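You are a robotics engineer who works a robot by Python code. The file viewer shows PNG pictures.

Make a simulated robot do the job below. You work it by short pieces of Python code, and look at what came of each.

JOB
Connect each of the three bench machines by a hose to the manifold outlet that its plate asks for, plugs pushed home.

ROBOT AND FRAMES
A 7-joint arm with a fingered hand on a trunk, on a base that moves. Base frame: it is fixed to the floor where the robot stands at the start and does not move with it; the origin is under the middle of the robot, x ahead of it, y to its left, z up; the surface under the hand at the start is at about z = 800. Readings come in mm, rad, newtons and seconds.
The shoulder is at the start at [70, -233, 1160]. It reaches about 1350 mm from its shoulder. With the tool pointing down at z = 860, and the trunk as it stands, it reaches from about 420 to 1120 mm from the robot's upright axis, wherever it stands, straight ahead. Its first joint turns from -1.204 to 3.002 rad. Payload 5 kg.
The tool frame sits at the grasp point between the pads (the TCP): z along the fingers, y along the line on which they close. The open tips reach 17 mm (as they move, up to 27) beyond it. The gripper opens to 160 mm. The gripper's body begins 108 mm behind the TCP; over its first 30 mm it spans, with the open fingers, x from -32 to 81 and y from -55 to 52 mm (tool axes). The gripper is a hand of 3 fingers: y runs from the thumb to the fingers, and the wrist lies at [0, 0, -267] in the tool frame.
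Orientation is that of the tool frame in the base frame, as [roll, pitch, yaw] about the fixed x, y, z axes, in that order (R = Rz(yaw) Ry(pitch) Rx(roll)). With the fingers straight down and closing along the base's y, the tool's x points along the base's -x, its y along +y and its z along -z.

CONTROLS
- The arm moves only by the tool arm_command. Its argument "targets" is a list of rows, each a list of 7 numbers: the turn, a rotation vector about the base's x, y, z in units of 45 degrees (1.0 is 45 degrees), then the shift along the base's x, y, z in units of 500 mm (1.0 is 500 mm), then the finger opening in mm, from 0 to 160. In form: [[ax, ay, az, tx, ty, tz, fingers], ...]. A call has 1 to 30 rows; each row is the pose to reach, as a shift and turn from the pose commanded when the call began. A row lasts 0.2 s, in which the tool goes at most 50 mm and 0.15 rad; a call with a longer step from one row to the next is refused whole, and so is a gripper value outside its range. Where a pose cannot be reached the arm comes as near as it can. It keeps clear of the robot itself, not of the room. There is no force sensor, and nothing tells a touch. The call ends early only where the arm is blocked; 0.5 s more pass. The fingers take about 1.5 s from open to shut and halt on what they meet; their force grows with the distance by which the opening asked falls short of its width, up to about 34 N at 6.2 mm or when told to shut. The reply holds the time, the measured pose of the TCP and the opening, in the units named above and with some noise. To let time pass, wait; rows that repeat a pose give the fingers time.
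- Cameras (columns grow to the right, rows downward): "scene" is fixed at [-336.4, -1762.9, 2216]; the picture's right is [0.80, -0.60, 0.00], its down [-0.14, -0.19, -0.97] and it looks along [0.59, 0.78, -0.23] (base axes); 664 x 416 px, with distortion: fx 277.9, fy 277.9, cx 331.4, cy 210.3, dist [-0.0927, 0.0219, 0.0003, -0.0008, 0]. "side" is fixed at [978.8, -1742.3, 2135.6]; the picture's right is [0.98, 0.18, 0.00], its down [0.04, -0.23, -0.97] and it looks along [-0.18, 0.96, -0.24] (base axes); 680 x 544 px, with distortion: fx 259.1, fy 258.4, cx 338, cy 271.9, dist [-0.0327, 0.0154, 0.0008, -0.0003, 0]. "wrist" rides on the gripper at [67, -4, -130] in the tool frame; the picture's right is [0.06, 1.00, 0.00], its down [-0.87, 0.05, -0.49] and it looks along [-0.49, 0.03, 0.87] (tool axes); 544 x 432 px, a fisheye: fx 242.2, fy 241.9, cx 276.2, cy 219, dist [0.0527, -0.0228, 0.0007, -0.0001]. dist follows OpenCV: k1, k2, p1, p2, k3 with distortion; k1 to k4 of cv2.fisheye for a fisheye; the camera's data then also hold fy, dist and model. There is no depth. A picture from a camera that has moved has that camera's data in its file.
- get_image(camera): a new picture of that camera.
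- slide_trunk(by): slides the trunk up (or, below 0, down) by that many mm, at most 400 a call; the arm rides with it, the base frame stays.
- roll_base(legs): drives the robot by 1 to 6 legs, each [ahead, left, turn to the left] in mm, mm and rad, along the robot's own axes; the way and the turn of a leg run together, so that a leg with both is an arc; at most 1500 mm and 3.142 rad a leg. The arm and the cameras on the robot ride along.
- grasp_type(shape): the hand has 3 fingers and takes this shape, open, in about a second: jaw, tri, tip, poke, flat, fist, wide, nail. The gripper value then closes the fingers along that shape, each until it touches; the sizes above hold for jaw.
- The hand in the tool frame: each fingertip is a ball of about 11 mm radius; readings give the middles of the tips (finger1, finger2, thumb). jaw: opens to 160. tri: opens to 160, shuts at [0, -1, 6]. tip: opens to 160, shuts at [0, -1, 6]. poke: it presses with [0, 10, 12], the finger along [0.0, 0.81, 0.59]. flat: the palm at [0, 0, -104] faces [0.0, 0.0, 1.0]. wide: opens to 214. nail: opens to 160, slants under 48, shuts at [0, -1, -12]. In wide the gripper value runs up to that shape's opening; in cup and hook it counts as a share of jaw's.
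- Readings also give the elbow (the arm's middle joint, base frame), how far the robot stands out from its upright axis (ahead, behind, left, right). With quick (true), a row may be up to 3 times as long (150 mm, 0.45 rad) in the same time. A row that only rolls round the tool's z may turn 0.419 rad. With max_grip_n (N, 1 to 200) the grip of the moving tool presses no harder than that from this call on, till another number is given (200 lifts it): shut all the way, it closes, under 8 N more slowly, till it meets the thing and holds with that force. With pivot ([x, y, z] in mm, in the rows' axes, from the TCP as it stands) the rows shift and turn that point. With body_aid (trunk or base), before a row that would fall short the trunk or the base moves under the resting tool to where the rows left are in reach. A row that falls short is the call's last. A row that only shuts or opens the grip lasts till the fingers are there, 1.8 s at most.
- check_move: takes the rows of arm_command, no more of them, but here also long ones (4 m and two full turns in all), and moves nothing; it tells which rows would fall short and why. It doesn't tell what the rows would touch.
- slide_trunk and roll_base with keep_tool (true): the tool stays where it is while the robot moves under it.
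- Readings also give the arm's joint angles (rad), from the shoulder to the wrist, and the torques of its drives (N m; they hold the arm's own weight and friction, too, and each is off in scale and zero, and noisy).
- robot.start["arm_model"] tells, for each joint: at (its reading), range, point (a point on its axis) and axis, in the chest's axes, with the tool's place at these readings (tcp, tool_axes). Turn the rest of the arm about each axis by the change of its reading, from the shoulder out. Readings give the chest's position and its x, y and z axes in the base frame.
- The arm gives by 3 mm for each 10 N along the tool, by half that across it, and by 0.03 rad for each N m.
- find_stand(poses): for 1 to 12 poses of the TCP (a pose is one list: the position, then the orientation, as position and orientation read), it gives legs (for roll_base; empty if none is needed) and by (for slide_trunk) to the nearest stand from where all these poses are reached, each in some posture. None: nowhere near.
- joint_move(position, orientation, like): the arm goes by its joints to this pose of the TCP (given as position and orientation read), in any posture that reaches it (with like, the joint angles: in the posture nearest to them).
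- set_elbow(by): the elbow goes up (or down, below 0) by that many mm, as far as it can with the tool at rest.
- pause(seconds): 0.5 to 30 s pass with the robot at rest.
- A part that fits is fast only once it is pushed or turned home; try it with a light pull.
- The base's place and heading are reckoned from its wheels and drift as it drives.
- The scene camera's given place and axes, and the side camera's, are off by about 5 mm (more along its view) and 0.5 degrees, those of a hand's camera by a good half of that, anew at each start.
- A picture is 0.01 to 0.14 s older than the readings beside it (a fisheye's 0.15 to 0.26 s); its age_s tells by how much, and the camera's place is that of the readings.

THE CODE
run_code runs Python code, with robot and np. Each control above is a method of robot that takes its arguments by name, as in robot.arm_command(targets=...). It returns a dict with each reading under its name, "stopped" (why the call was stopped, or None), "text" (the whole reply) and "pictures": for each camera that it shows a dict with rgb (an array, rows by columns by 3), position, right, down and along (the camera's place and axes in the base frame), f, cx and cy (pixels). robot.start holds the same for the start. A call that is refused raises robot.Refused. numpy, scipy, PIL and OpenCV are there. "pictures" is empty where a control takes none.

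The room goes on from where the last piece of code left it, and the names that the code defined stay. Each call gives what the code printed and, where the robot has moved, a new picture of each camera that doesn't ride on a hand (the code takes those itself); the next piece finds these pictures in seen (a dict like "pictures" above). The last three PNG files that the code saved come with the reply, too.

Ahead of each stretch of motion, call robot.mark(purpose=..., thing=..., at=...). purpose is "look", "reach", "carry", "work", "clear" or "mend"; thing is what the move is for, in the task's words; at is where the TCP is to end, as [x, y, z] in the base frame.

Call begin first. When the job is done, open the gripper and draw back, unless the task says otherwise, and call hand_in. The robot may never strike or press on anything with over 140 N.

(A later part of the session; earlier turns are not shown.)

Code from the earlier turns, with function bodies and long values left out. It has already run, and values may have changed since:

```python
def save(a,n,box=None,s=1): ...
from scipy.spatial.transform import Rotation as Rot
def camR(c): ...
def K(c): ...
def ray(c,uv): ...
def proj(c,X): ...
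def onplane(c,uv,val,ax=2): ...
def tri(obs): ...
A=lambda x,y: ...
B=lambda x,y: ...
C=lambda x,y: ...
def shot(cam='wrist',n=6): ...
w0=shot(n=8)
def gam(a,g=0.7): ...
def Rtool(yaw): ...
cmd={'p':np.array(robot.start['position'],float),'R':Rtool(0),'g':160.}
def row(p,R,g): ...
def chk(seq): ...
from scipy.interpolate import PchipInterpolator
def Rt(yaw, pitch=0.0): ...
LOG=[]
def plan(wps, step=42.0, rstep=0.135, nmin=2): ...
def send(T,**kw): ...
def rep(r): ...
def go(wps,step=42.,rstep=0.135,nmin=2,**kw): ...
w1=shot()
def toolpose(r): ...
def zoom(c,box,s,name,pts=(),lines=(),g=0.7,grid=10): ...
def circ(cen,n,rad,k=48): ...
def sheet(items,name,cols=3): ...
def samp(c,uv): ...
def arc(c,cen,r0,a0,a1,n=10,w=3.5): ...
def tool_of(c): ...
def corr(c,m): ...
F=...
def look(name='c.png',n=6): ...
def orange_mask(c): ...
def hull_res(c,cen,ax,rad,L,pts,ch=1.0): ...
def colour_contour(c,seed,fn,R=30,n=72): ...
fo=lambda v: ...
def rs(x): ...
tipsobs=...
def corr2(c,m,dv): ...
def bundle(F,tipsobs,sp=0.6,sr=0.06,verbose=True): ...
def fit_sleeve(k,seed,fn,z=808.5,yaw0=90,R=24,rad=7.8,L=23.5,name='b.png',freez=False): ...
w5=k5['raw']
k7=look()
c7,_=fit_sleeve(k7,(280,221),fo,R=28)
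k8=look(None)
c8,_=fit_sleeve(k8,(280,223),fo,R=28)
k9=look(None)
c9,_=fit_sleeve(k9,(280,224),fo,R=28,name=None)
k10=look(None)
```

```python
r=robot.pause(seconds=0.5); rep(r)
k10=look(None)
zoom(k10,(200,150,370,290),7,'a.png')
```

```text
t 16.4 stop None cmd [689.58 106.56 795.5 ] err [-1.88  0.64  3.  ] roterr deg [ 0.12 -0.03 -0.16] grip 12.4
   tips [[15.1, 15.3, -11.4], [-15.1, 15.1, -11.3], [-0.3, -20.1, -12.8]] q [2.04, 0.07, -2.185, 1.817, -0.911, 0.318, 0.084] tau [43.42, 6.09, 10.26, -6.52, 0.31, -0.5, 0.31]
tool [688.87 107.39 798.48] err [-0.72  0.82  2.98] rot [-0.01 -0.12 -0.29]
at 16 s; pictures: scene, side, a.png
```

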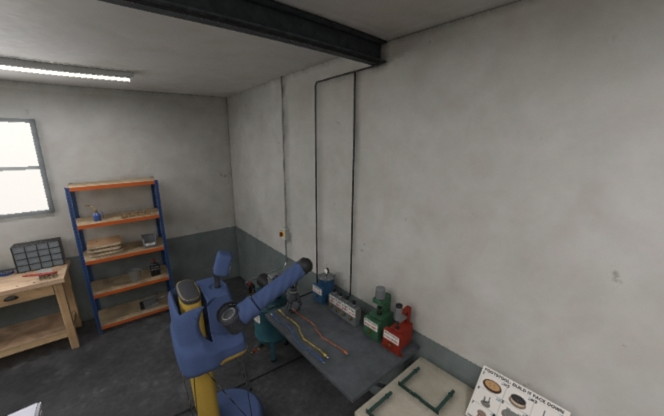

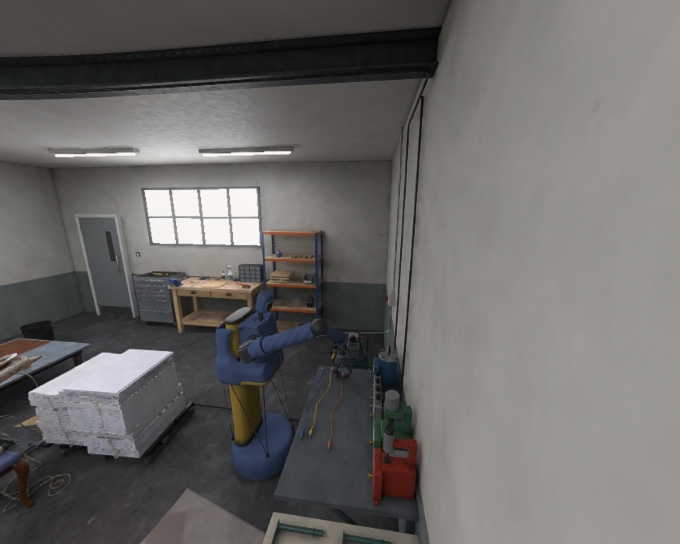

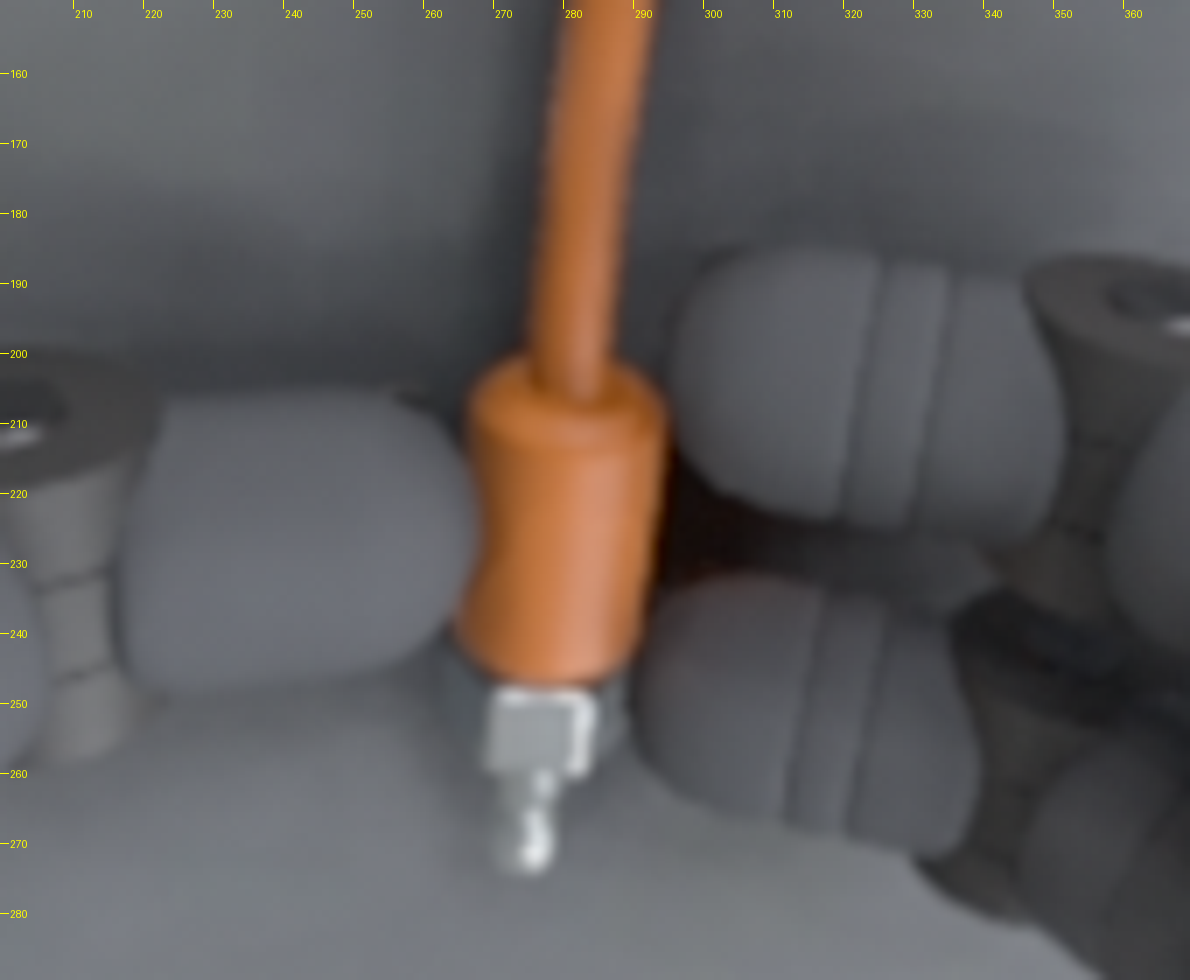

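```python
robot.mark(purpose='carry',thing='orange hose plug to the glue pot',at=[860,117,853])
p=cmd['p'].copy()
T=[list(p+[0,0,d])+[93.3,0,0] for d in (4,10,18)]+[list(p+[2,0,27])+[92,0,0],list(p+[7,0,36])+[88,0,0],list(p+[12,0,42])+[84,0,0]]
r=send(T)
k11=look()
zoom(k11,(200,150,370,290),7,'a.png')
```

```text
t 18.0 stop None cmd [701.58 106.56 837.5 ] err [-1.28  1.34  1.5 ] roterr deg [-0.08  0.33  0.09] grip 10.5
   tips [[15.1, 15.3, -11.4], [-15.1, 15.1, -11.3], [0.0, -17.7, -14.3]] q [2.073, 0.089, -2.149, 1.792, -0.956, 0.38, 0.208] tau [47.72, 4.47, 13.97, -6.74, 0.47, 0.11, -0.01]
tool [700.4  107.14 840.13] err [-1.18  0.58  2.63] rot [-0.05  0.28  0.08]
at 18 s; pictures: scene, side, c.png, a.png
```

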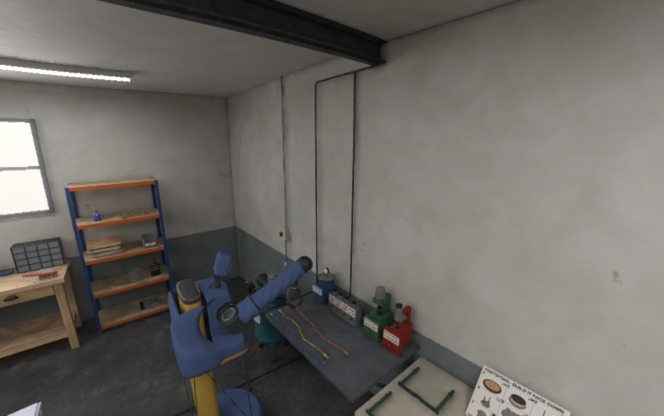

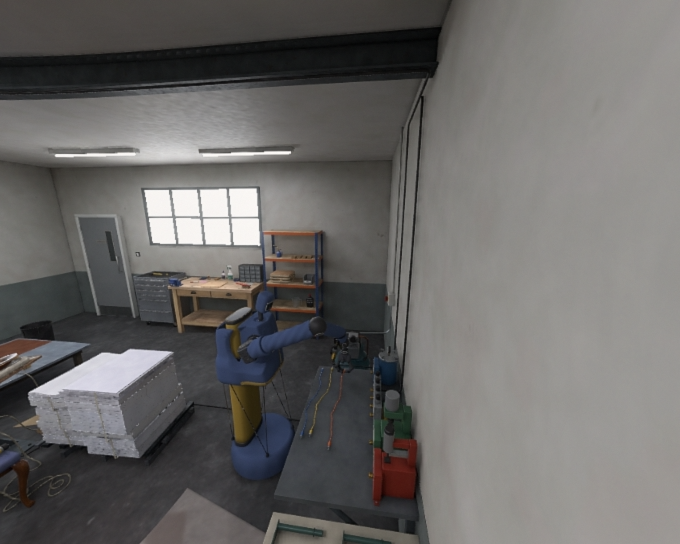

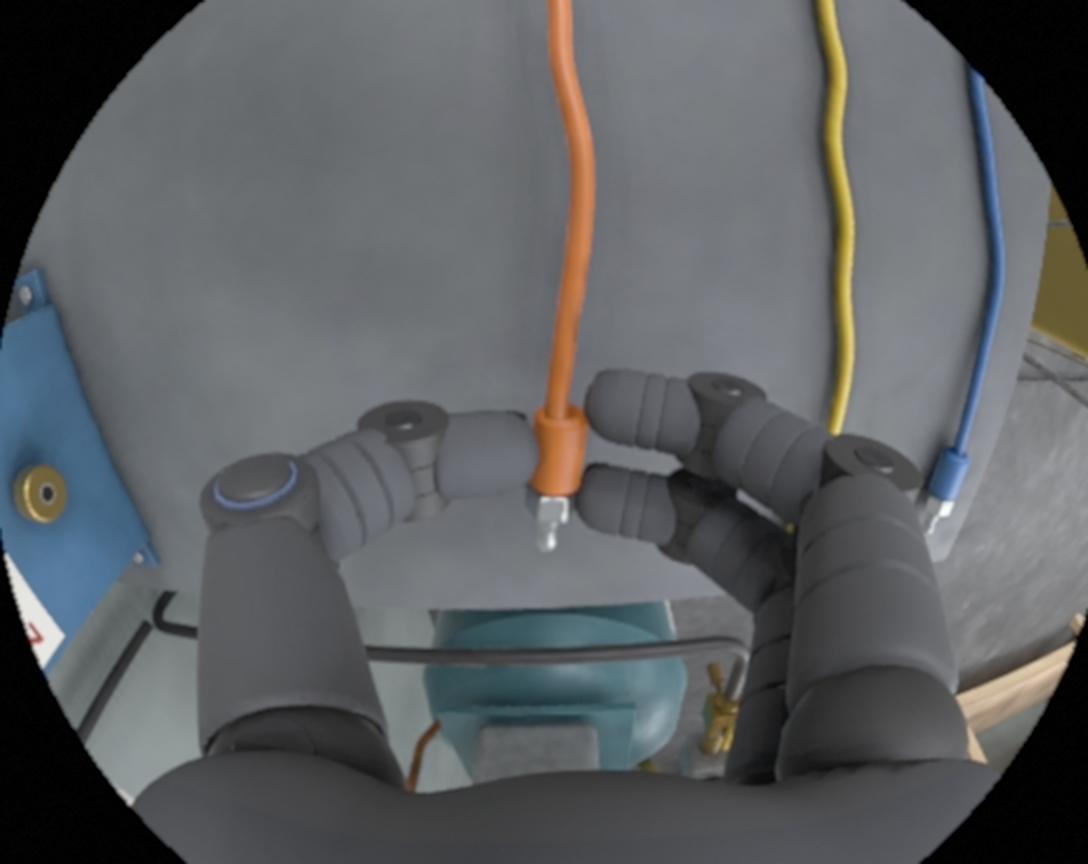

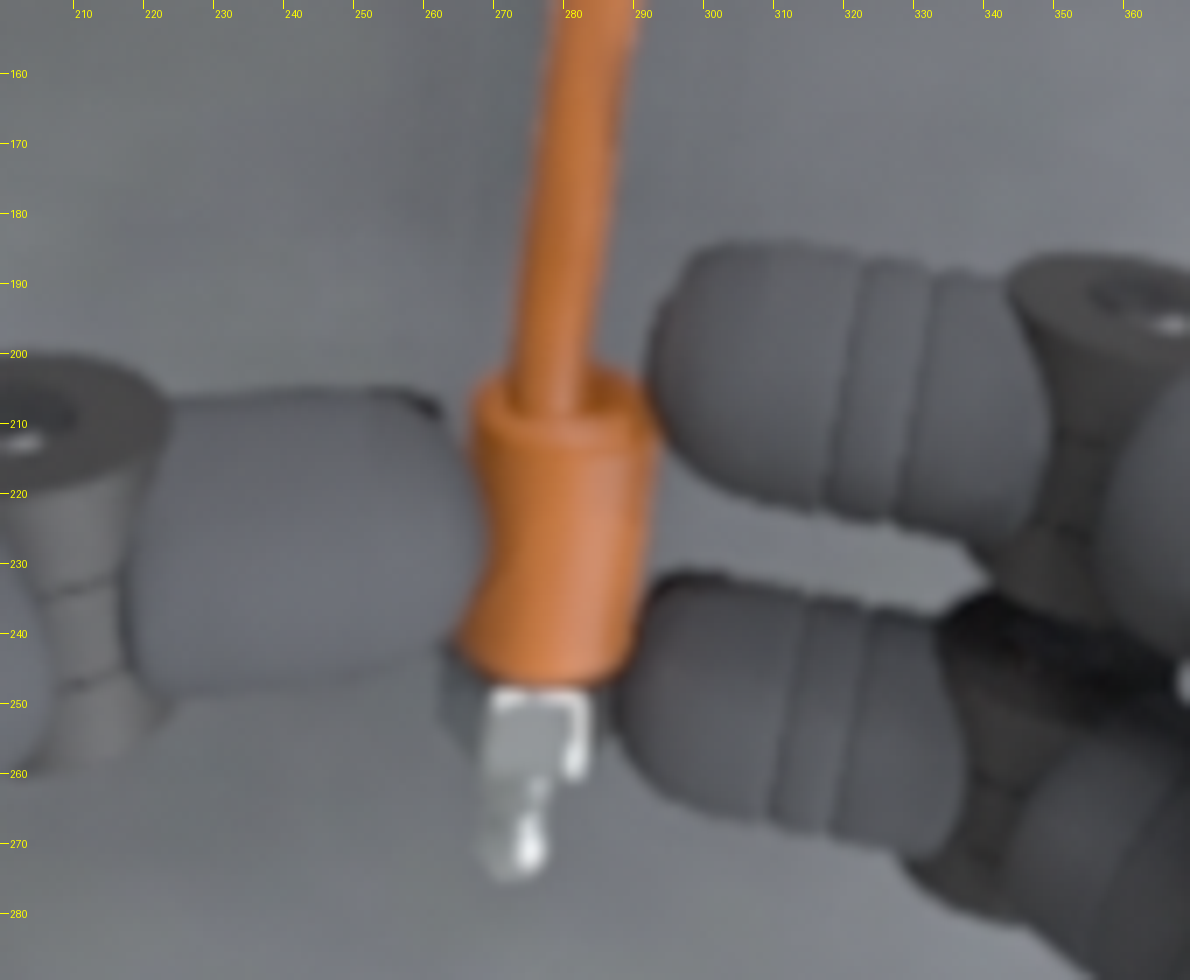

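```python
def uvec(y): return np.array([np.cos(np.radians(y)),np.sin(np.radians(y)),0])
def lvec(y): return uvec(y+90)
OFF=np.array([-1.6,0.7,1.0])
S=np.array([915.5,119.8,860.5])
tgt=S-uvec(3.2)*63+lvec(3.2)*2+[0,0,-9.5]
r=go([(tgt-OFF-uvec(3.2)*35+[0,0,2],12,0),(tgt-OFF,3.2,0)],step=30)
k12=look()
zoom(k12,(220,180,350,330),7,'a.png',[proj(k12,S)])
```

```text
t 21.2 stop None cmd [854.09 117.58 850.  ] err [-2.09 -0.48  0.9 ] roterr deg [ 0.16 -0.16  0.16] grip 10.5
   tips [[14.7, 14.5, -12.8], [-15.1, 15.1, -11.3], [0.4, -17.3, -12.6]] q [1.922, 0.042, -2.056, 1.346, -1.185, 0.435, 1.248] tau [53.65, 4.33, 10.84, -8.16, 0.61, -0.08, 0.18]
tool [852.77 117.55 852.04] err [-1.31 -0.03  2.04] rot [ 0.11 -0.27  0.14]
at 21 s; pictures: scene, side, c.png, a.png
```

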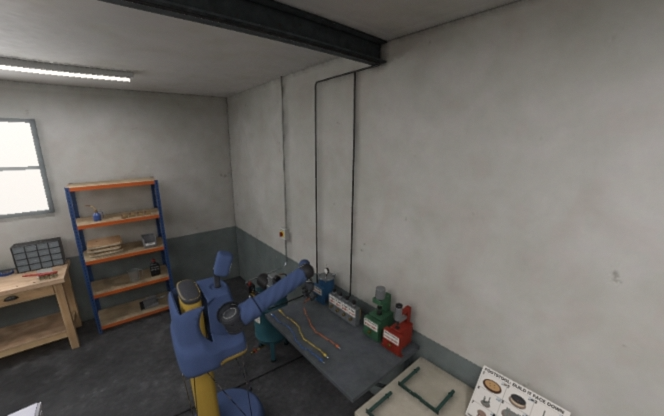

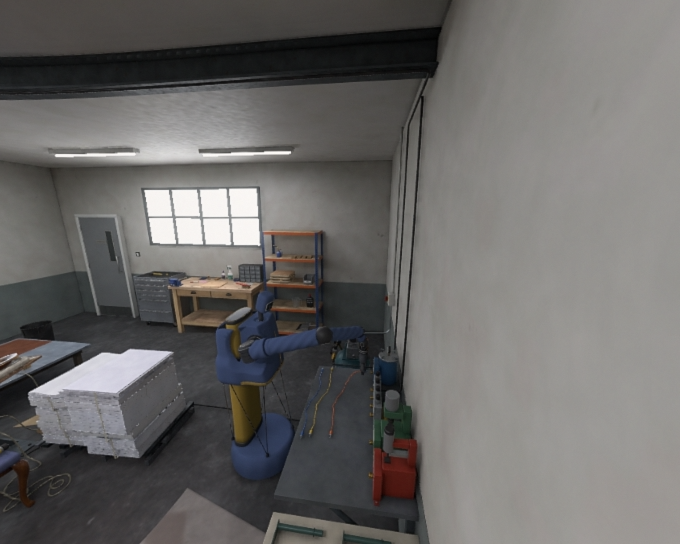

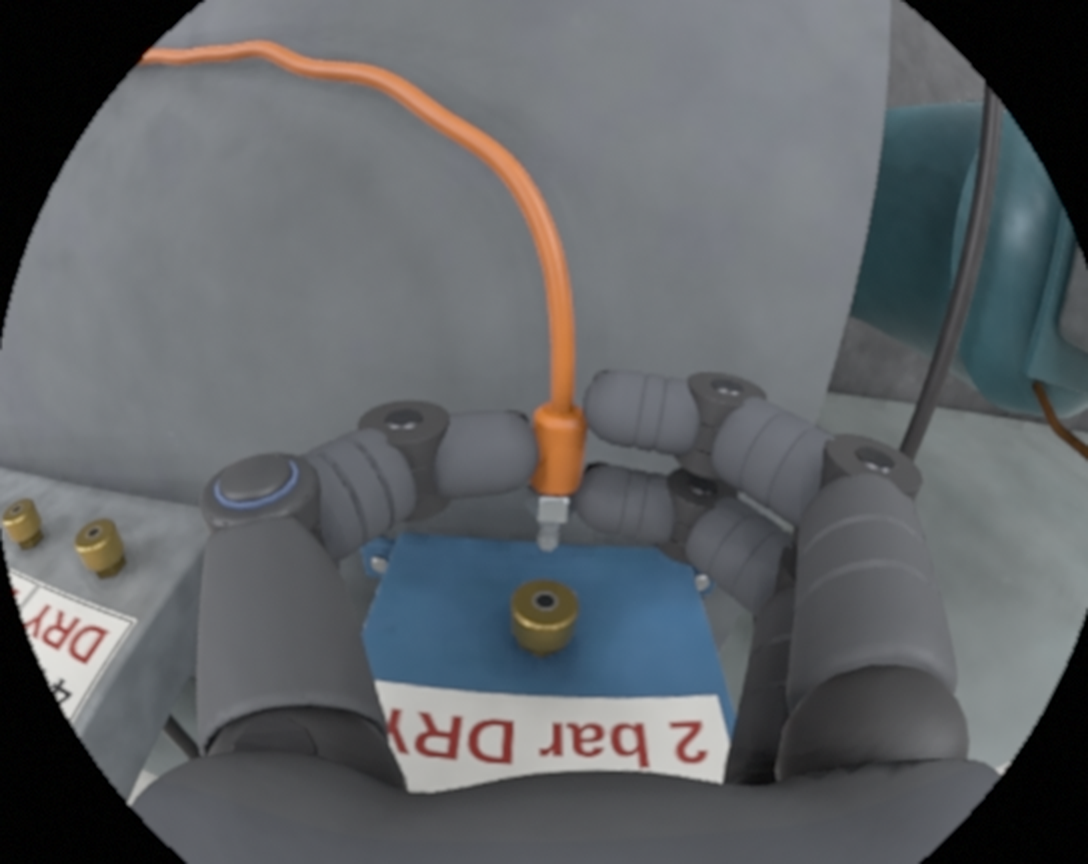

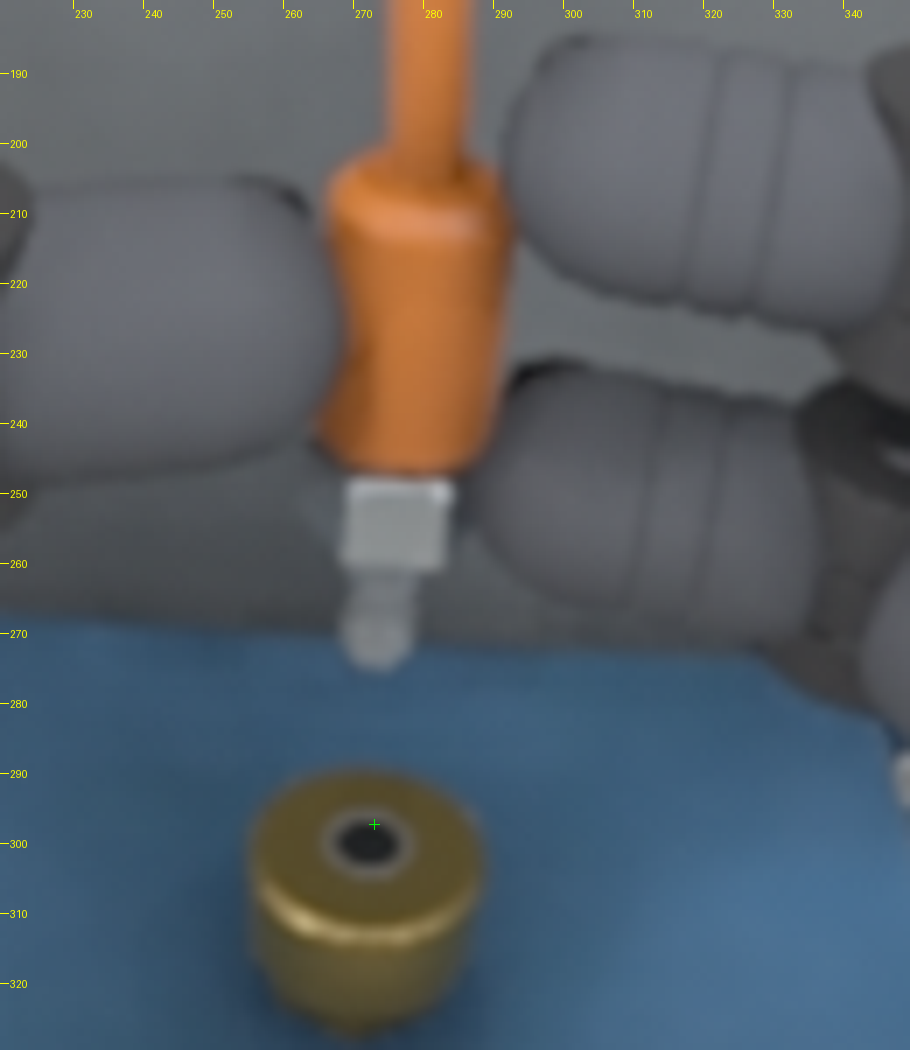

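```python
def hole(c,seed,R=5.5):
    seed=np.array(seed,float)
    for it in range(3):
        g=np.arange(-R,R+.01,.25);U,Vv=np.meshgrid(g,g);pp=np.stack([U,Vv],-1)+seed
        v=samp(c,pp).mean(-1); m=np.hypot(U,Vv)<=R
        lo=v[m].min(); hi=np.percentile(v[m],85); wt=np.clip((lo+0.6*(hi-lo))-v,0,None)*m
        seed=(pp*wt[...,None]).sum((0,1))/wt.sum()
    return seed
def setpose(c,cmdp,r):
    # blend of the three estimates of the tool's place: camera's, reading, command
    tp,tR=tool_of(c); new=0.33*tp+0.33*np.array(r['position'])+0.34*(cmdp+OFF)
    c=dict(c); c['position']=c['position']+(new-tp); return c
print(hole(w0,(218.1,311.4),3),hole(w1,(21.8,203.5),4.5),hole(w5,(43.1,232.8),4.5),hole(k11,(23.5,246.5),4.5),hole(k12,(272.1,300)))
w11=setpose(k11['raw'],LOG[-2][0]['p'],LOG[-2][1]); w12=setpose(k12['raw'],LOG[-1][0]['p'],LOG[-1][1])
sheet([(k12,(175,267,205,297),12),(k12,(335,276,365,306),12),(k11,(0,132,30,162),12),(k11,(54,263,84,293),12),(k12,(0,240,30,270),12),(k12,(32,252,62,282),12)],'a.png')
sheet([(k10,(250,190,310,285),9),(k12,(250,190,310,285),9)],'b.png',2)
```

```text
[218.12 311.41] [ 21.89 203.59] [ 43.05 232.75] [ 23.41 246.37] [272.15 299.99]
at 21 s; pictures: a.png, b.png
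```

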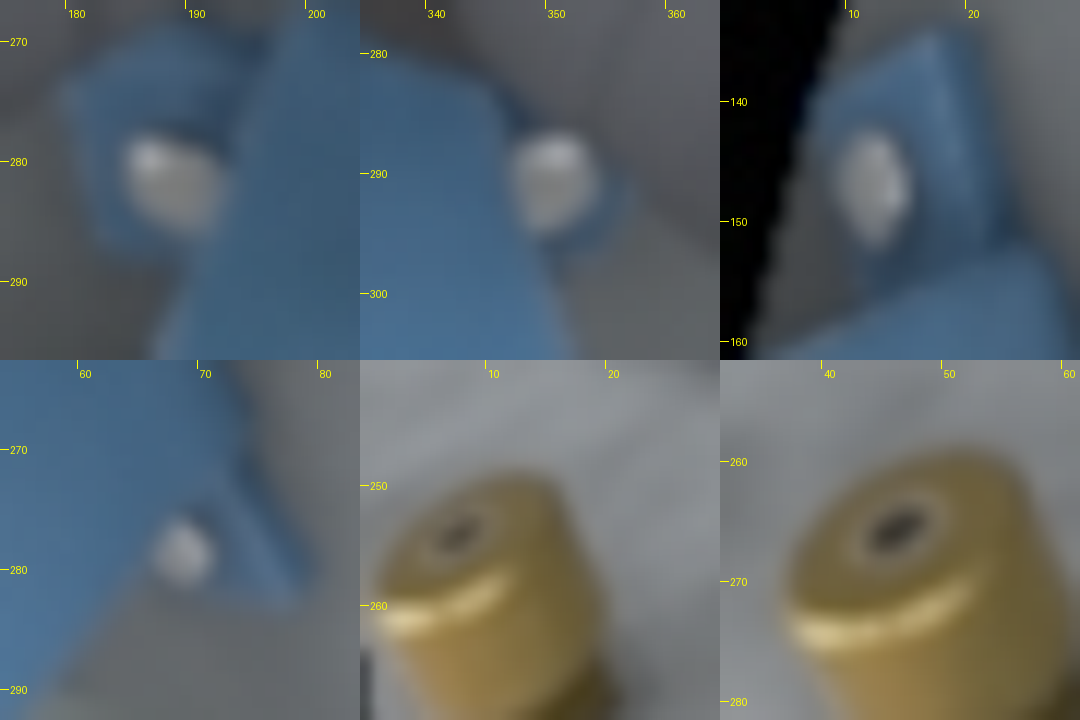

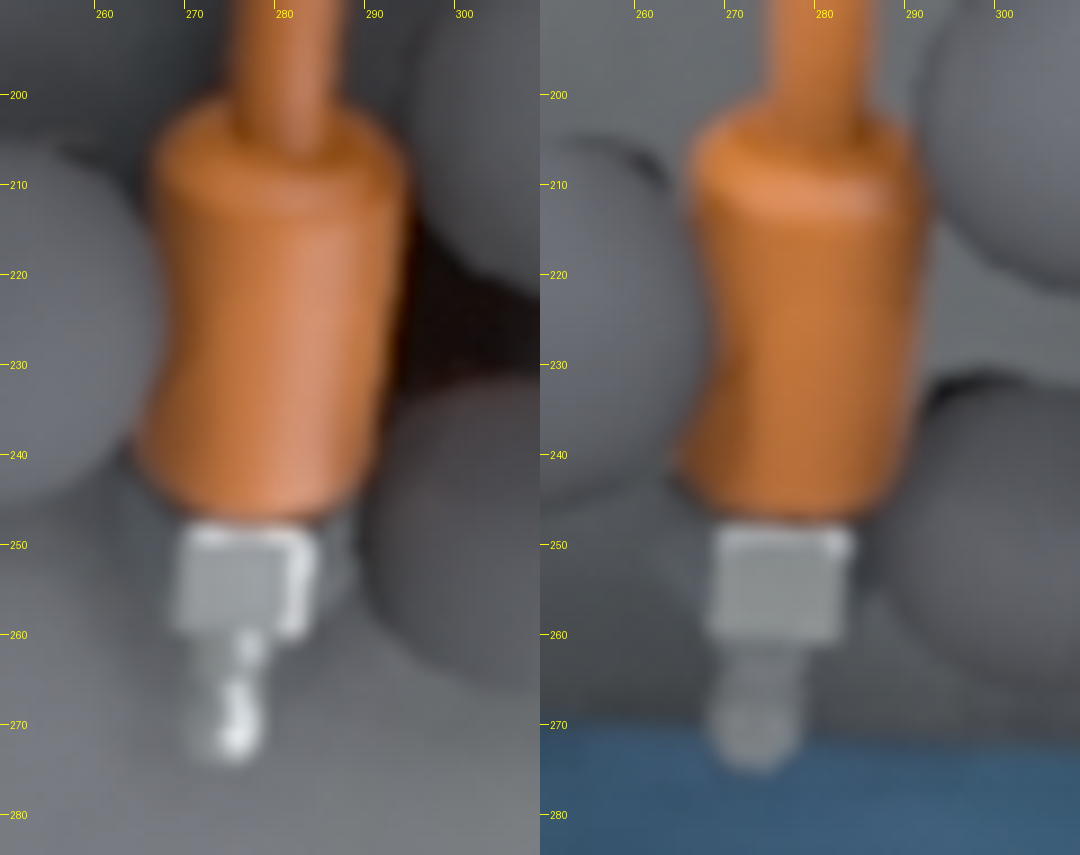

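```python
F['glue']=[(w0,hole(w0,(218.1,311.4),3)),(w1,hole(w1,(21.8,203.5),4.5)),(w5,hole(w5,(43.1,232.8),4.5)),(w11,hole(k11,(23.5,246.5),4.5)),(w12,hole(k12,(272.1,300)))]
F['scrR']+=[(w11,(12.3,147.1)),(w12,(189.2,281.8))];F['scrL']+=[(w11,(68.5,278.4)),(w12,(350.6,290.8))]
F['m2']=[(w0,hole(w0,(82.5,293.5),2.5)),(w12,hole(k12,(7.8,254.2),3))]
print(F['m2'][0][1],F['m2'][1][1])
MT,XS,V=bundle(F,tipsobs,0.65,0.08)
cams=[]
for n in F:
    for c,uv in F[n]:
        if not any(c is k for k in cams): cams.append(c)
i12=[i for i,c in enumerate(cams) if c is w12][0]
kk=corr2(w12,MT,V[i12]); St=(XS['glue']-kk['tp'])@kk['tR']; print('socket in tool',St,'tool',kk['tp'])
def toolcam(k):
    o=dict(k); o['position']=(k['position']-k['tp'])@k['tR']; M=k['tR'].T@camR(k); o['right'],o['down'],o['along']=M.T; return o
tc=toolcam(kk)
print('tip end',onplane(tc,(273.2,274.8),-9),'sleeve',onplane(tc,(278.5,224.5),-9),'hex top front',onplane(tc,(275.3,260.9),-15.5),onplane(tc,(276.3,247.8),-15.5))
print('socket width',np.linalg.norm(np.diff(onplane(tc,np.array([(255,300),(289,301.5)]),St[0],0),axis=0)))
```

```text
[ 80.41 293.  ] [  7.77 254.17]
views [[ 0.35  0.28  0.19  0.05 -0.05 -0.02]
 [ 1.12 -1.22 -0.85 -0.02  0.01 -0.08]
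 [ 0.29 -0.9   0.11 -0.03 -0.   -0.07]
 [-1.57  3.12 -0.54  0.01  0.04  0.26]
 [ 0.12 -0.39 -0.13 -0.03  0.02  0.  ]
 [-0.31 -0.88  1.23  0.02 -0.04 -0.08]]
scrR [961.39  39.29 810.05] [ 0.1 -0.   0.1 -0.3 -0.2 -0.3 -0.1  0.5  0.1 -0.1]
scrL [953.04 203.87 809.29] [ 0.3  0.4 -0.1 -0.4 -0.7 -0.2 -0.3 -0.2  1.1  0.7 -0.2 -0.3]
glue [915.56 118.93 862.18] [-0.3 -0.1 -0.   0.1  0.1  0.1  0.2 -0.3  0.   0.2]
oslv [684.19 104.19 809.74] [ 0.2  0.4  0.   0.1  0.2 -0.1]
otip [681.52 141.26 808.87] [-0.1 -0.4 -0.3 -0.3  0.   0.3]
ytip [585.18 207.4  808.03] [ 0.1  0.1 -0.1 -0.   0.2 -0. ]
pipe [1111.02  370.49  743.05] [-0.1  0.2  0.   0.1  0.  -0.1  0.1 -0.1]
m2 [ 931.89 -175.21  861.03] [ 0.1 -0.2 -0.   0.1]
mount [ 2.41 -4.12  1.28  0.15  0.2  -0.39 11.25] sd [0.44 0.42 0.57 0.12 0.13 0.13 0.15] cost 75.302331287929 sdX [1.53 1.38 1.59]
socket in tool [-63.06  -1.99 -10.72] tool [852.54 117.26 851.18]
tip end [-39.7   -2.71  -9.  ] sleeve [-0.85 -2.1  -9.  ] hex top front [-22.44  -2.45 -15.5 ] [-12.69  -2.53 -15.5 ]
socket width 24.331031419295975
at 21 s; pictures: none, as the robot has not moved
```

```python
def plan(wps,step=42.,rstep=0.135,nmin=2,tail=(0.04,0.2,0.5,0.8)):
    Q=[list(cmd['p'])+[cmd['yaw'],cmd['g'],cmd['pitch']]]
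    for wv in wps: Q.append(list(wv[0])+[wv[1],wv[2],wv[3] if len(wv)>3 else 0.])
    Q=np.array(Q,float)
    cost=lambda D:np.maximum(np.linalg.norm(D[:,:3],axis=1)/step,np.radians(np.hypot(D[:,3],D[:,5]))/rstep)
    s=np.r_[0,np.cumsum(np.maximum(cost(np.diff(Q,axis=0)),1e-3))]
    f=PchipInterpolator(s,Q) if len(Q)>2 else (lambda t:Q[0]+np.outer(t/s[-1],Q[1]-Q[0]))
    D=f(np.linspace(0,s[-1],600)); c=np.r_[0,np.cumsum(np.maximum(cost(np.diff(D,axis=0)),1e-9))]
    n=max(nmin,int(np.ceil(c[-1])))
    while True:
        v=np.minimum(1,np.arange(1,n+1)/2.5)
        for j,tv in enumerate(tail):
            if j<n: v[n-1-j]=min(v[n-1-j],tv)
        u=np.cumsum(v)/v.sum()*c[-1]
        if np.diff(np.r_[0,u]).max()<=1.0: break
        n+=1
    return np.stack([np.interp(u,c,D[:,k]) for k in range(6)],1)
robot.mark(purpose='work',thing='orange hose plug into the glue pot',at=[894,120,852])
p=cmd['p']+uvec(3.2)*18.5+lvec(3.2)*0.3+[0,0,0.8]
r=go([(p,3.8,0)],step=10)
k13=look(None)
h=hole(k13,(273,281)); print(h)
tc=toolcam(k13); print('hole at z=-9:',onplane(tc,h,-9),' z=-10:',onplane(tc,h,-10))
print(tri([(k12,hole(k12,(272.1,300))),(k13,h)]))
zoom(k13,(240,190,320,315),8,'a.png',[h])
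```

```text
t 22.3 stop None cmd [872.54 118.91 850.8 ] err [-2.64  0.99  0.5 ] roterr deg [ 0.16 -0.1   0.02] grip 10.5
   tips [[14.7, 14.5, -12.8], [-15.1, 15.1, -11.3], [0.4, -17.3, -12.6]] q [1.915, 0.021, -2.07, 1.283, -1.189, 0.461, 1.197] tau [52.45, 5.53, 13.1, -6.71, 0.41, -0.34, -0.09]
tool [870.27 118.78 852.28] err [-2.27 -0.13  1.48] rot [ 0.25 -0.12 -0.01]
[273.65 280.6 ]
hole at z=-9: [-45.    -2.07  -9.  ]  z=-10: [-44.04  -2.12 -10.  ]
(array([903.04, 117.96, 874.19]), [array([0.3, 0. ]), array([-0.3, -0. ])])
at 22 s; pictures: scene, side, a.png
```

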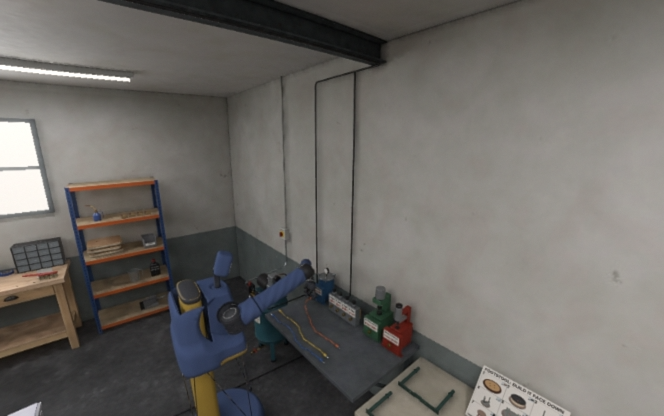

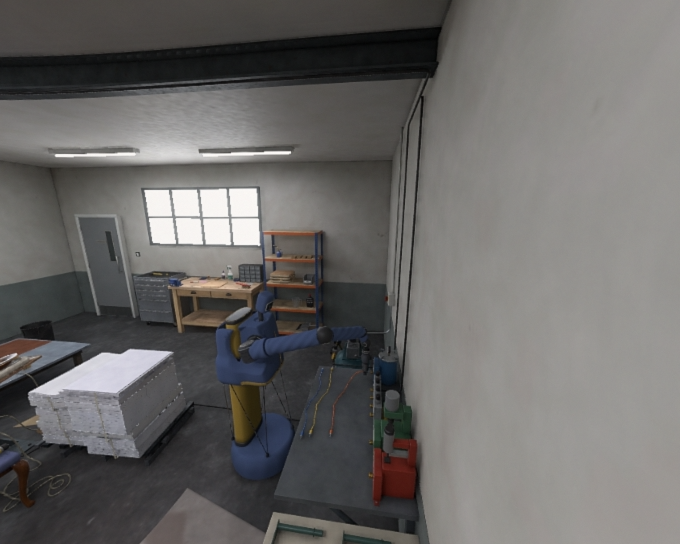

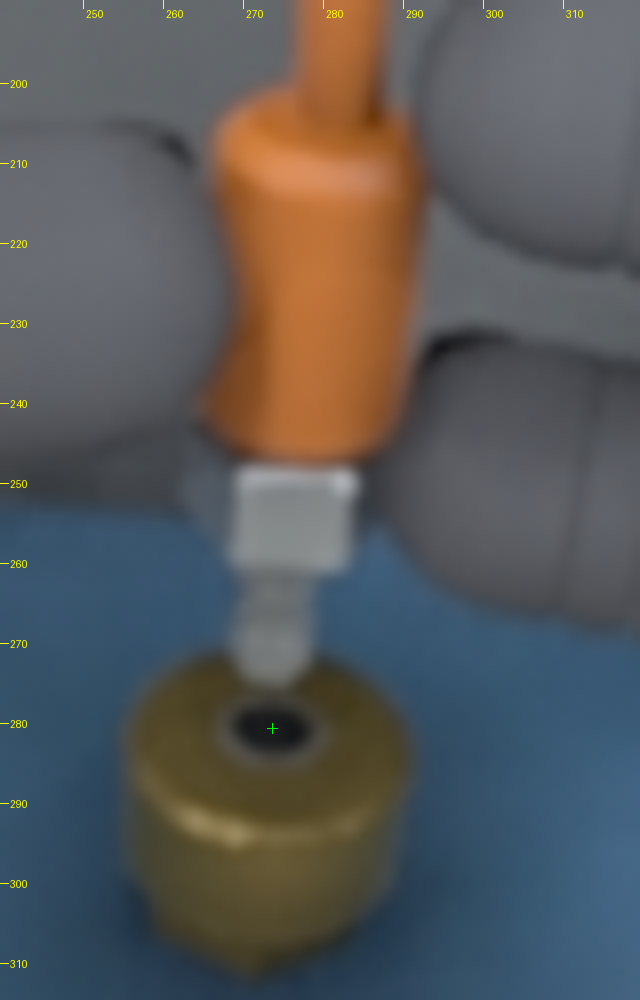

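```python
p=cmd['p']+uvec(3.2)*11+lvec(3.2)*0.7
r=go([(p,3.8,0)],step=5)
k14=look(None)
zoom(k14,(240,190,320,315),8,'a.png')
```

```text
t 23.3 stop None cmd [883.48 120.23 850.8 ] err [-1.08  0.67  0.6 ] roterr deg [ 0.21 -0.04 -0.04] grip 10.5
   tips [[14.7, 14.5, -12.8], [-15.1, 15.1, -11.3], [0.4, -17.3, -12.6]] q [1.908, 0.007, -2.079, 1.241, -1.19, 0.475, 1.175] tau [54.76, 4.91, 11.98, -8.96, 0.45, -0.56, 0.01]
tool [882.82 119.91 850.8 ] err [-0.66 -0.31  0.  ] rot [ 0.19 -0.06  0.04]
at 23 s; pictures: scene, side, a.png
```

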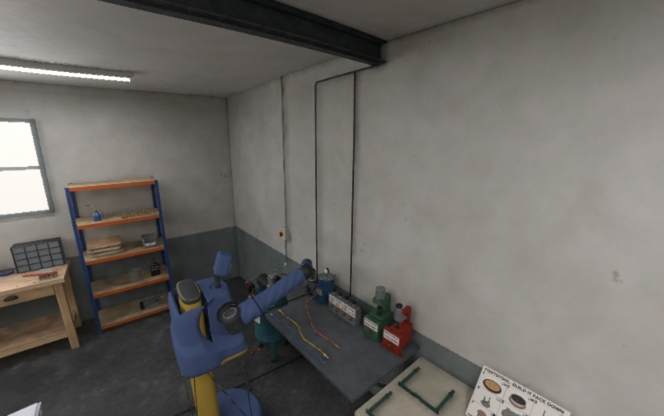

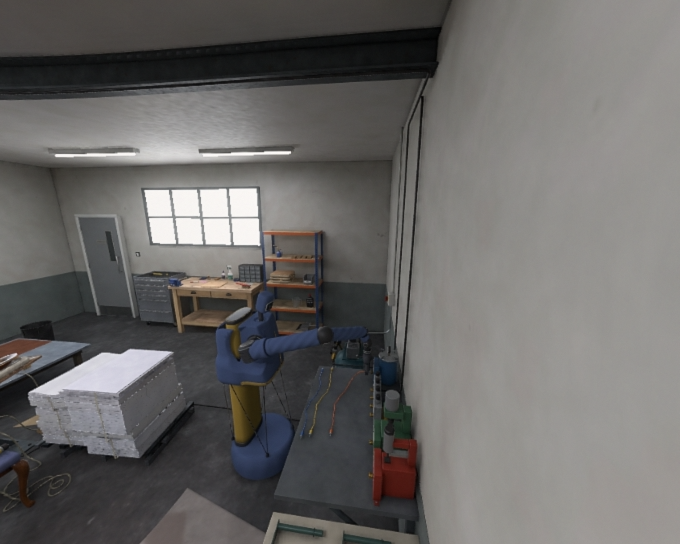

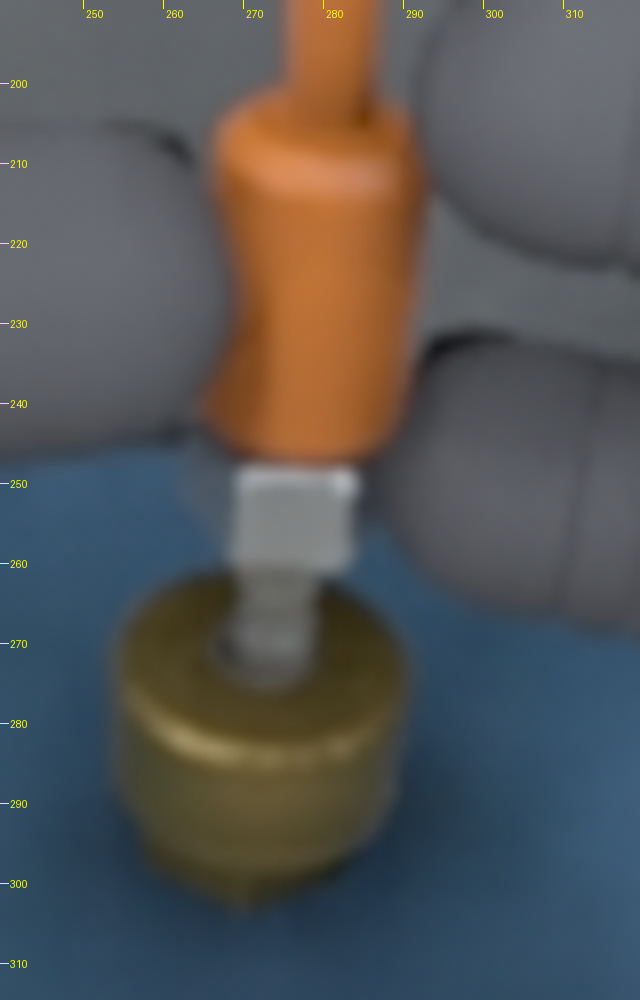

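```python
p=cmd['p']+uvec(3.2)*13.5+lvec(3.2)*-0.8
r=go([(p,3.8,0)],step=4,max_grip_n=18)
k15=look(None)
zoom(k15,(240,190,320,315),8,'a.png')
```

```text
t 24.5 stop None cmd [897.01 120.18 850.8 ] err [-6.01  0.92  1.1 ] roterr deg [ 0.16 -0.22  0.07] grip 8.6
   tips [[14.7, 14.5, -12.8], [-15.4, 13.1, -13.2], [0.4, -17.3, -12.6]] q [1.911, -0.012, -2.107, 1.206, -1.175, 0.501, 1.159] tau [56.04, 11.9, 10.74, -15.53, 2.74, -3.74, 0.14]
tool [892.26 121.25 851.12] err [-4.75  1.07  0.32] rot [ 0.13 -0.26  0.12]
at 25 s; pictures: scene, side, a.png
```

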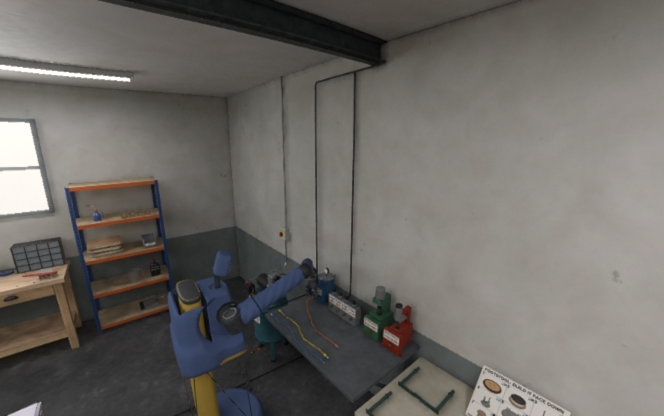

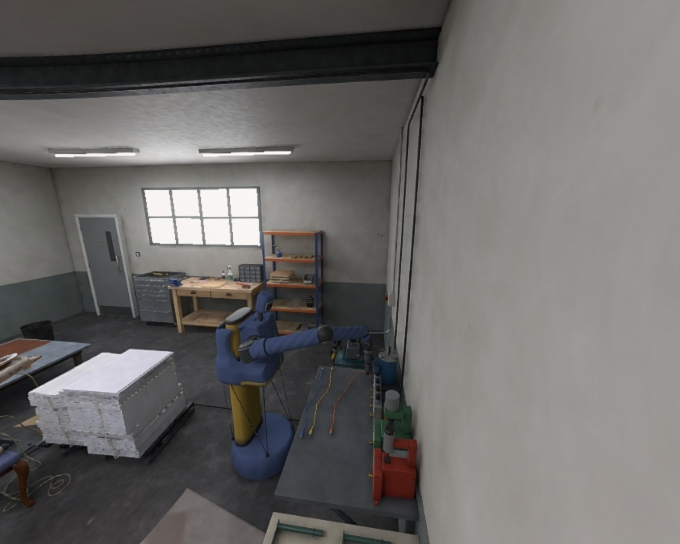

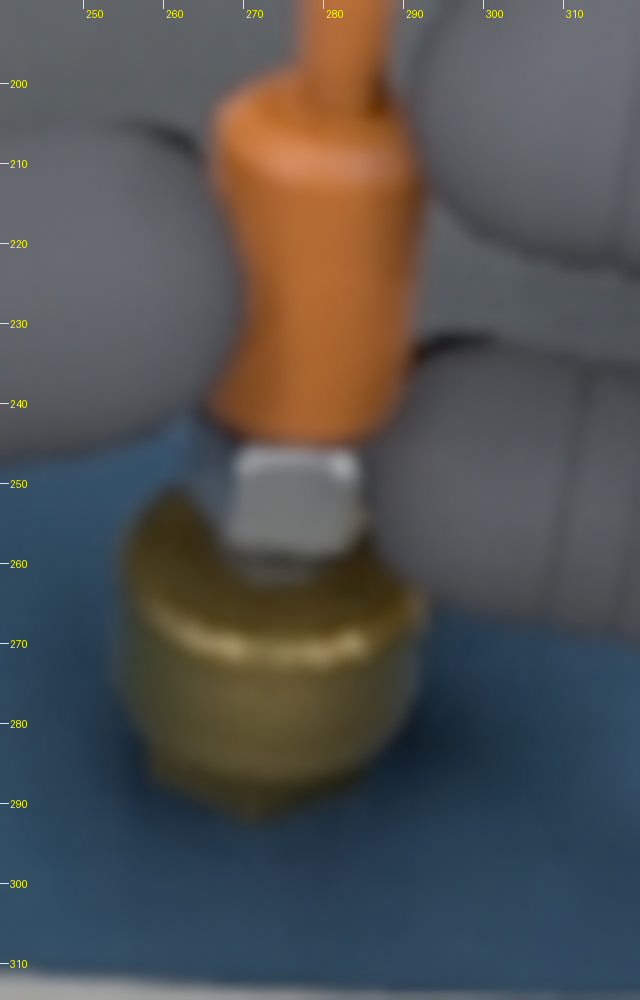

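```python
AM=robot.start['arm_model']
def fk(r):
    q=np.array(r['joint angles']); pts=np.array(AM['point'],float); ax=np.array(AM['axis'],float); tcp=np.array(AM['tcp'],float)
    for i in range(7):
        Rv=Rot.from_rotvec(ax[i]/np.linalg.norm(ax[i])*(q[i]-AM['at'][i])).as_matrix(); o=pts[i].copy()
        pts[i+1:]=(pts[i+1:]-o)@Rv.T+o; ax[i+1:]=ax[i+1:]@Rv.T; tcp=Rv@(tcp-o)+o
    return pts,ax,tcp
def force(r,refs):
    pts,ax,tcp=fk(r); pc=tcp+[15,0,9]
    J=np.cross(ax,(pc-pts)/1000); d=np.array(r['joint torques'])-np.mean([x['joint torques'] for x in refs],0)
    W=1/np.array([1.2,1.2,1.2,1.0,0.2,0.2,0.15]); f=np.linalg.lstsq(J*W[:,None],d*W,rcond=None)[0]
    return f   # force that the arm puts on the world
print(force(LOG[-1][1],[LOG[-2][1],LOG[-3][1]]))
k15=look(None)
tc=toolcam(k15)
def sock_lines(tc,cen,yaw=0):
    a=np.array([-1.,0,0]); return [proj(tc,circ(cen+a*d,a,rr)) for d,rr in((0,3.3),(0,4.8),(0,11.2),(1,12.2),(14,12.2))]
sheet([(k13,(245,240,305,315),8,(),sock_lines(tc,np.array([-45,-2.07,-9]))),(k15,(245,225,305,300),8,(),sock_lines(tc,np.array([-24.5,-3.0,-9]))),(k15,(245,225,305,300),8,(),(),0.5)],'a.png')
print(onplane(tc,(275.3,258.6),-15.5))
```

```text
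[15.25  1.69 -1.75]
tool [892.26 121.25 851.12] err [-4.75  1.07  0.32] rot [ 0.13 -0.26  0.12]
[-20.67  -2.57 -15.5 ]
at 25 s; pictures: a.png
```

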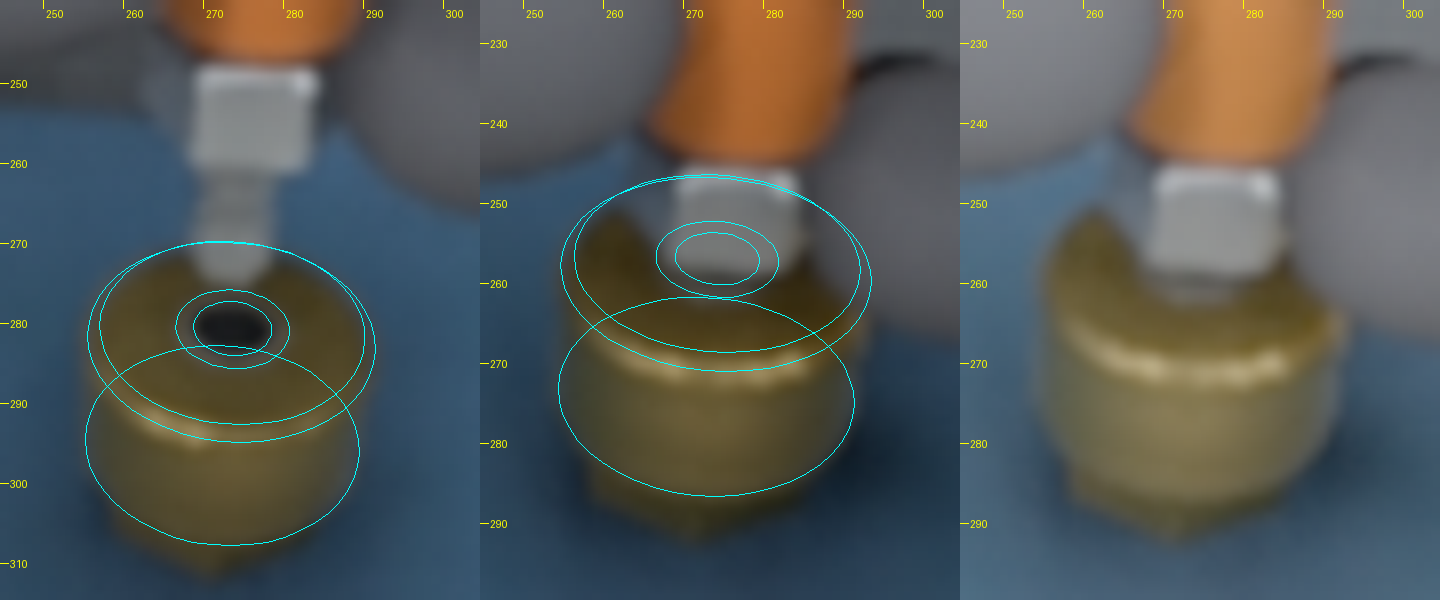

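```python
REF=[LOG[-2][1],LOG[-3][1]]
p=cmd['p']-uvec(3.2)*6.5
r=go([(p,3.8,0)],step=4,nmin=4)
print(force(r,REF))
k16=look(None)
sheet([(k15,(245,190,305,300),8),(k16,(245,190,305,300),8)],'a.png',2)
```

```text
t 25.5 stop None cmd [890.52 119.82 850.8 ] err [0.38 0.48 2.  ] roterr deg [ 0.16 -0.22  0.07] grip 8.8
   tips [[14.7, 14.5, -12.8], [-15.4, 13.1, -13.2], [0.8, -16.7, -13.3]] q [1.915, -0.005, -2.101, 1.218, -1.176, 0.494, 1.166] tau [52.78, 6.15, 10.98, -7.79, -0.17, 0.24, 0.06]
[-2.58 -1.32 -0.05]
tool [893.   120.27 852.53] err [2.49 0.45 1.73] rot [ 0.08 -0.28  0.05]
at 26 s; pictures: scene, side, a.png
```

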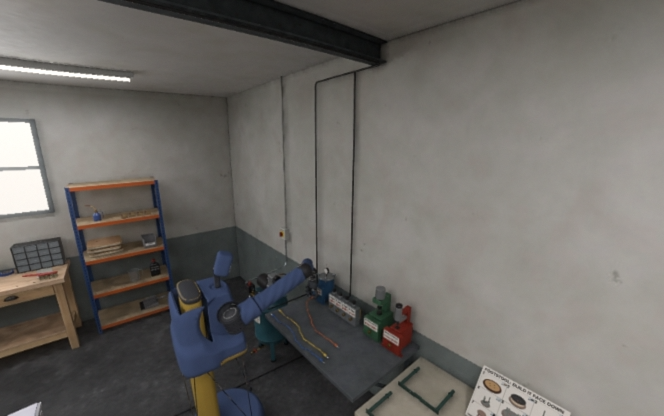

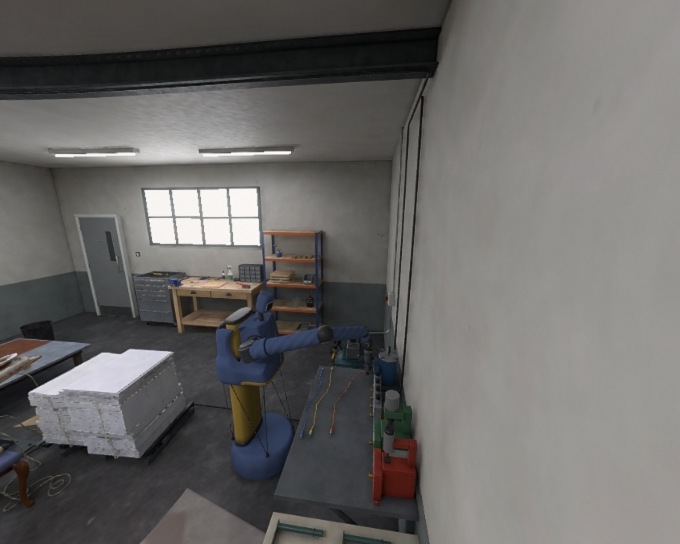

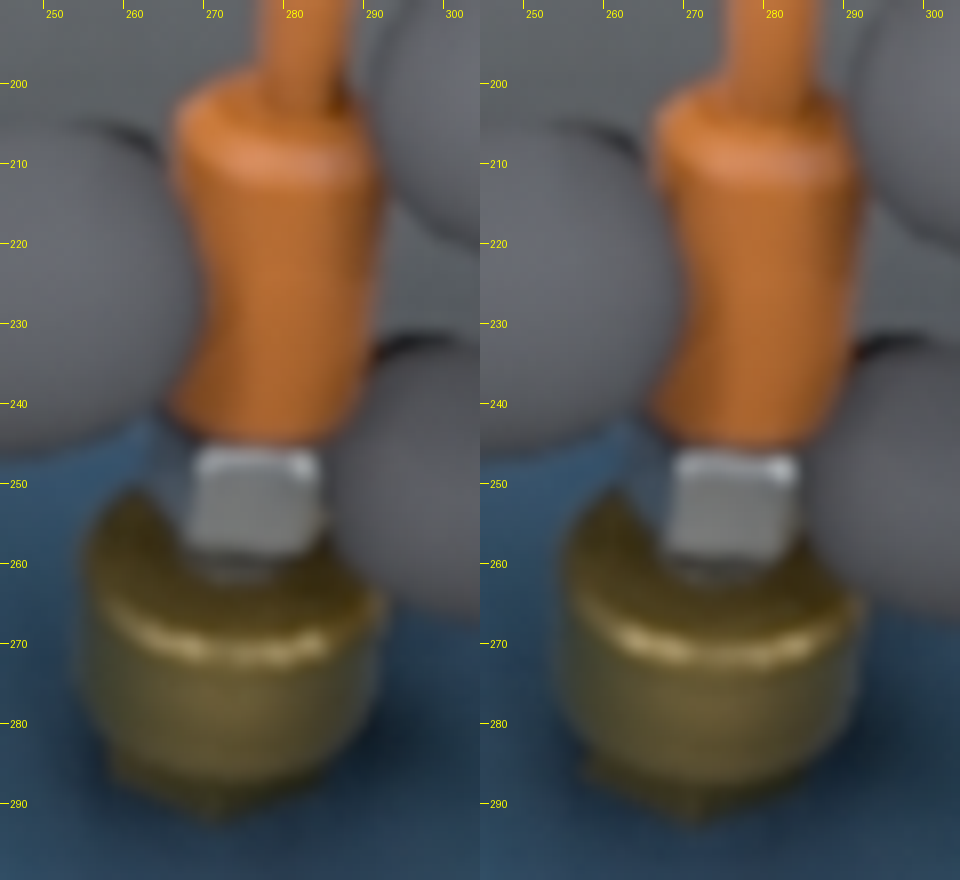

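```python
p=cmd['p']-uvec(3.2)*3
r=go([(p,3.8,0)],step=4,nmin=3)
print(force(r,REF))
k17=look(None)
sheet([(k16,(245,190,305,300),8),(k17,(245,190,305,300),8)],'a.png',2)
```

```text
t 26.4 stop None cmd [887.52 119.65 850.8 ] err [-0.02  0.35  1.5 ] roterr deg [ 0.16 -0.1   0.07] grip 8.5
   tips [[14.7, 14.5, -12.8], [-14.6, 13.5, -11.6], [0.8, -16.7, -13.3]] q [1.915, 0.0, -2.098, 1.229, -1.176, 0.49, 1.169] tau [54.06, 7.69, 11.31, -7.33, -0.76, 0.55, 0.19]
[-4.41 -2.79  2.23]
tool [888.56 118.42 851.67] err [ 1.03 -1.23  0.87] rot [ 0.16 -0.13  0.1 ]
at 26 s; pictures: scene, side, a.png
```

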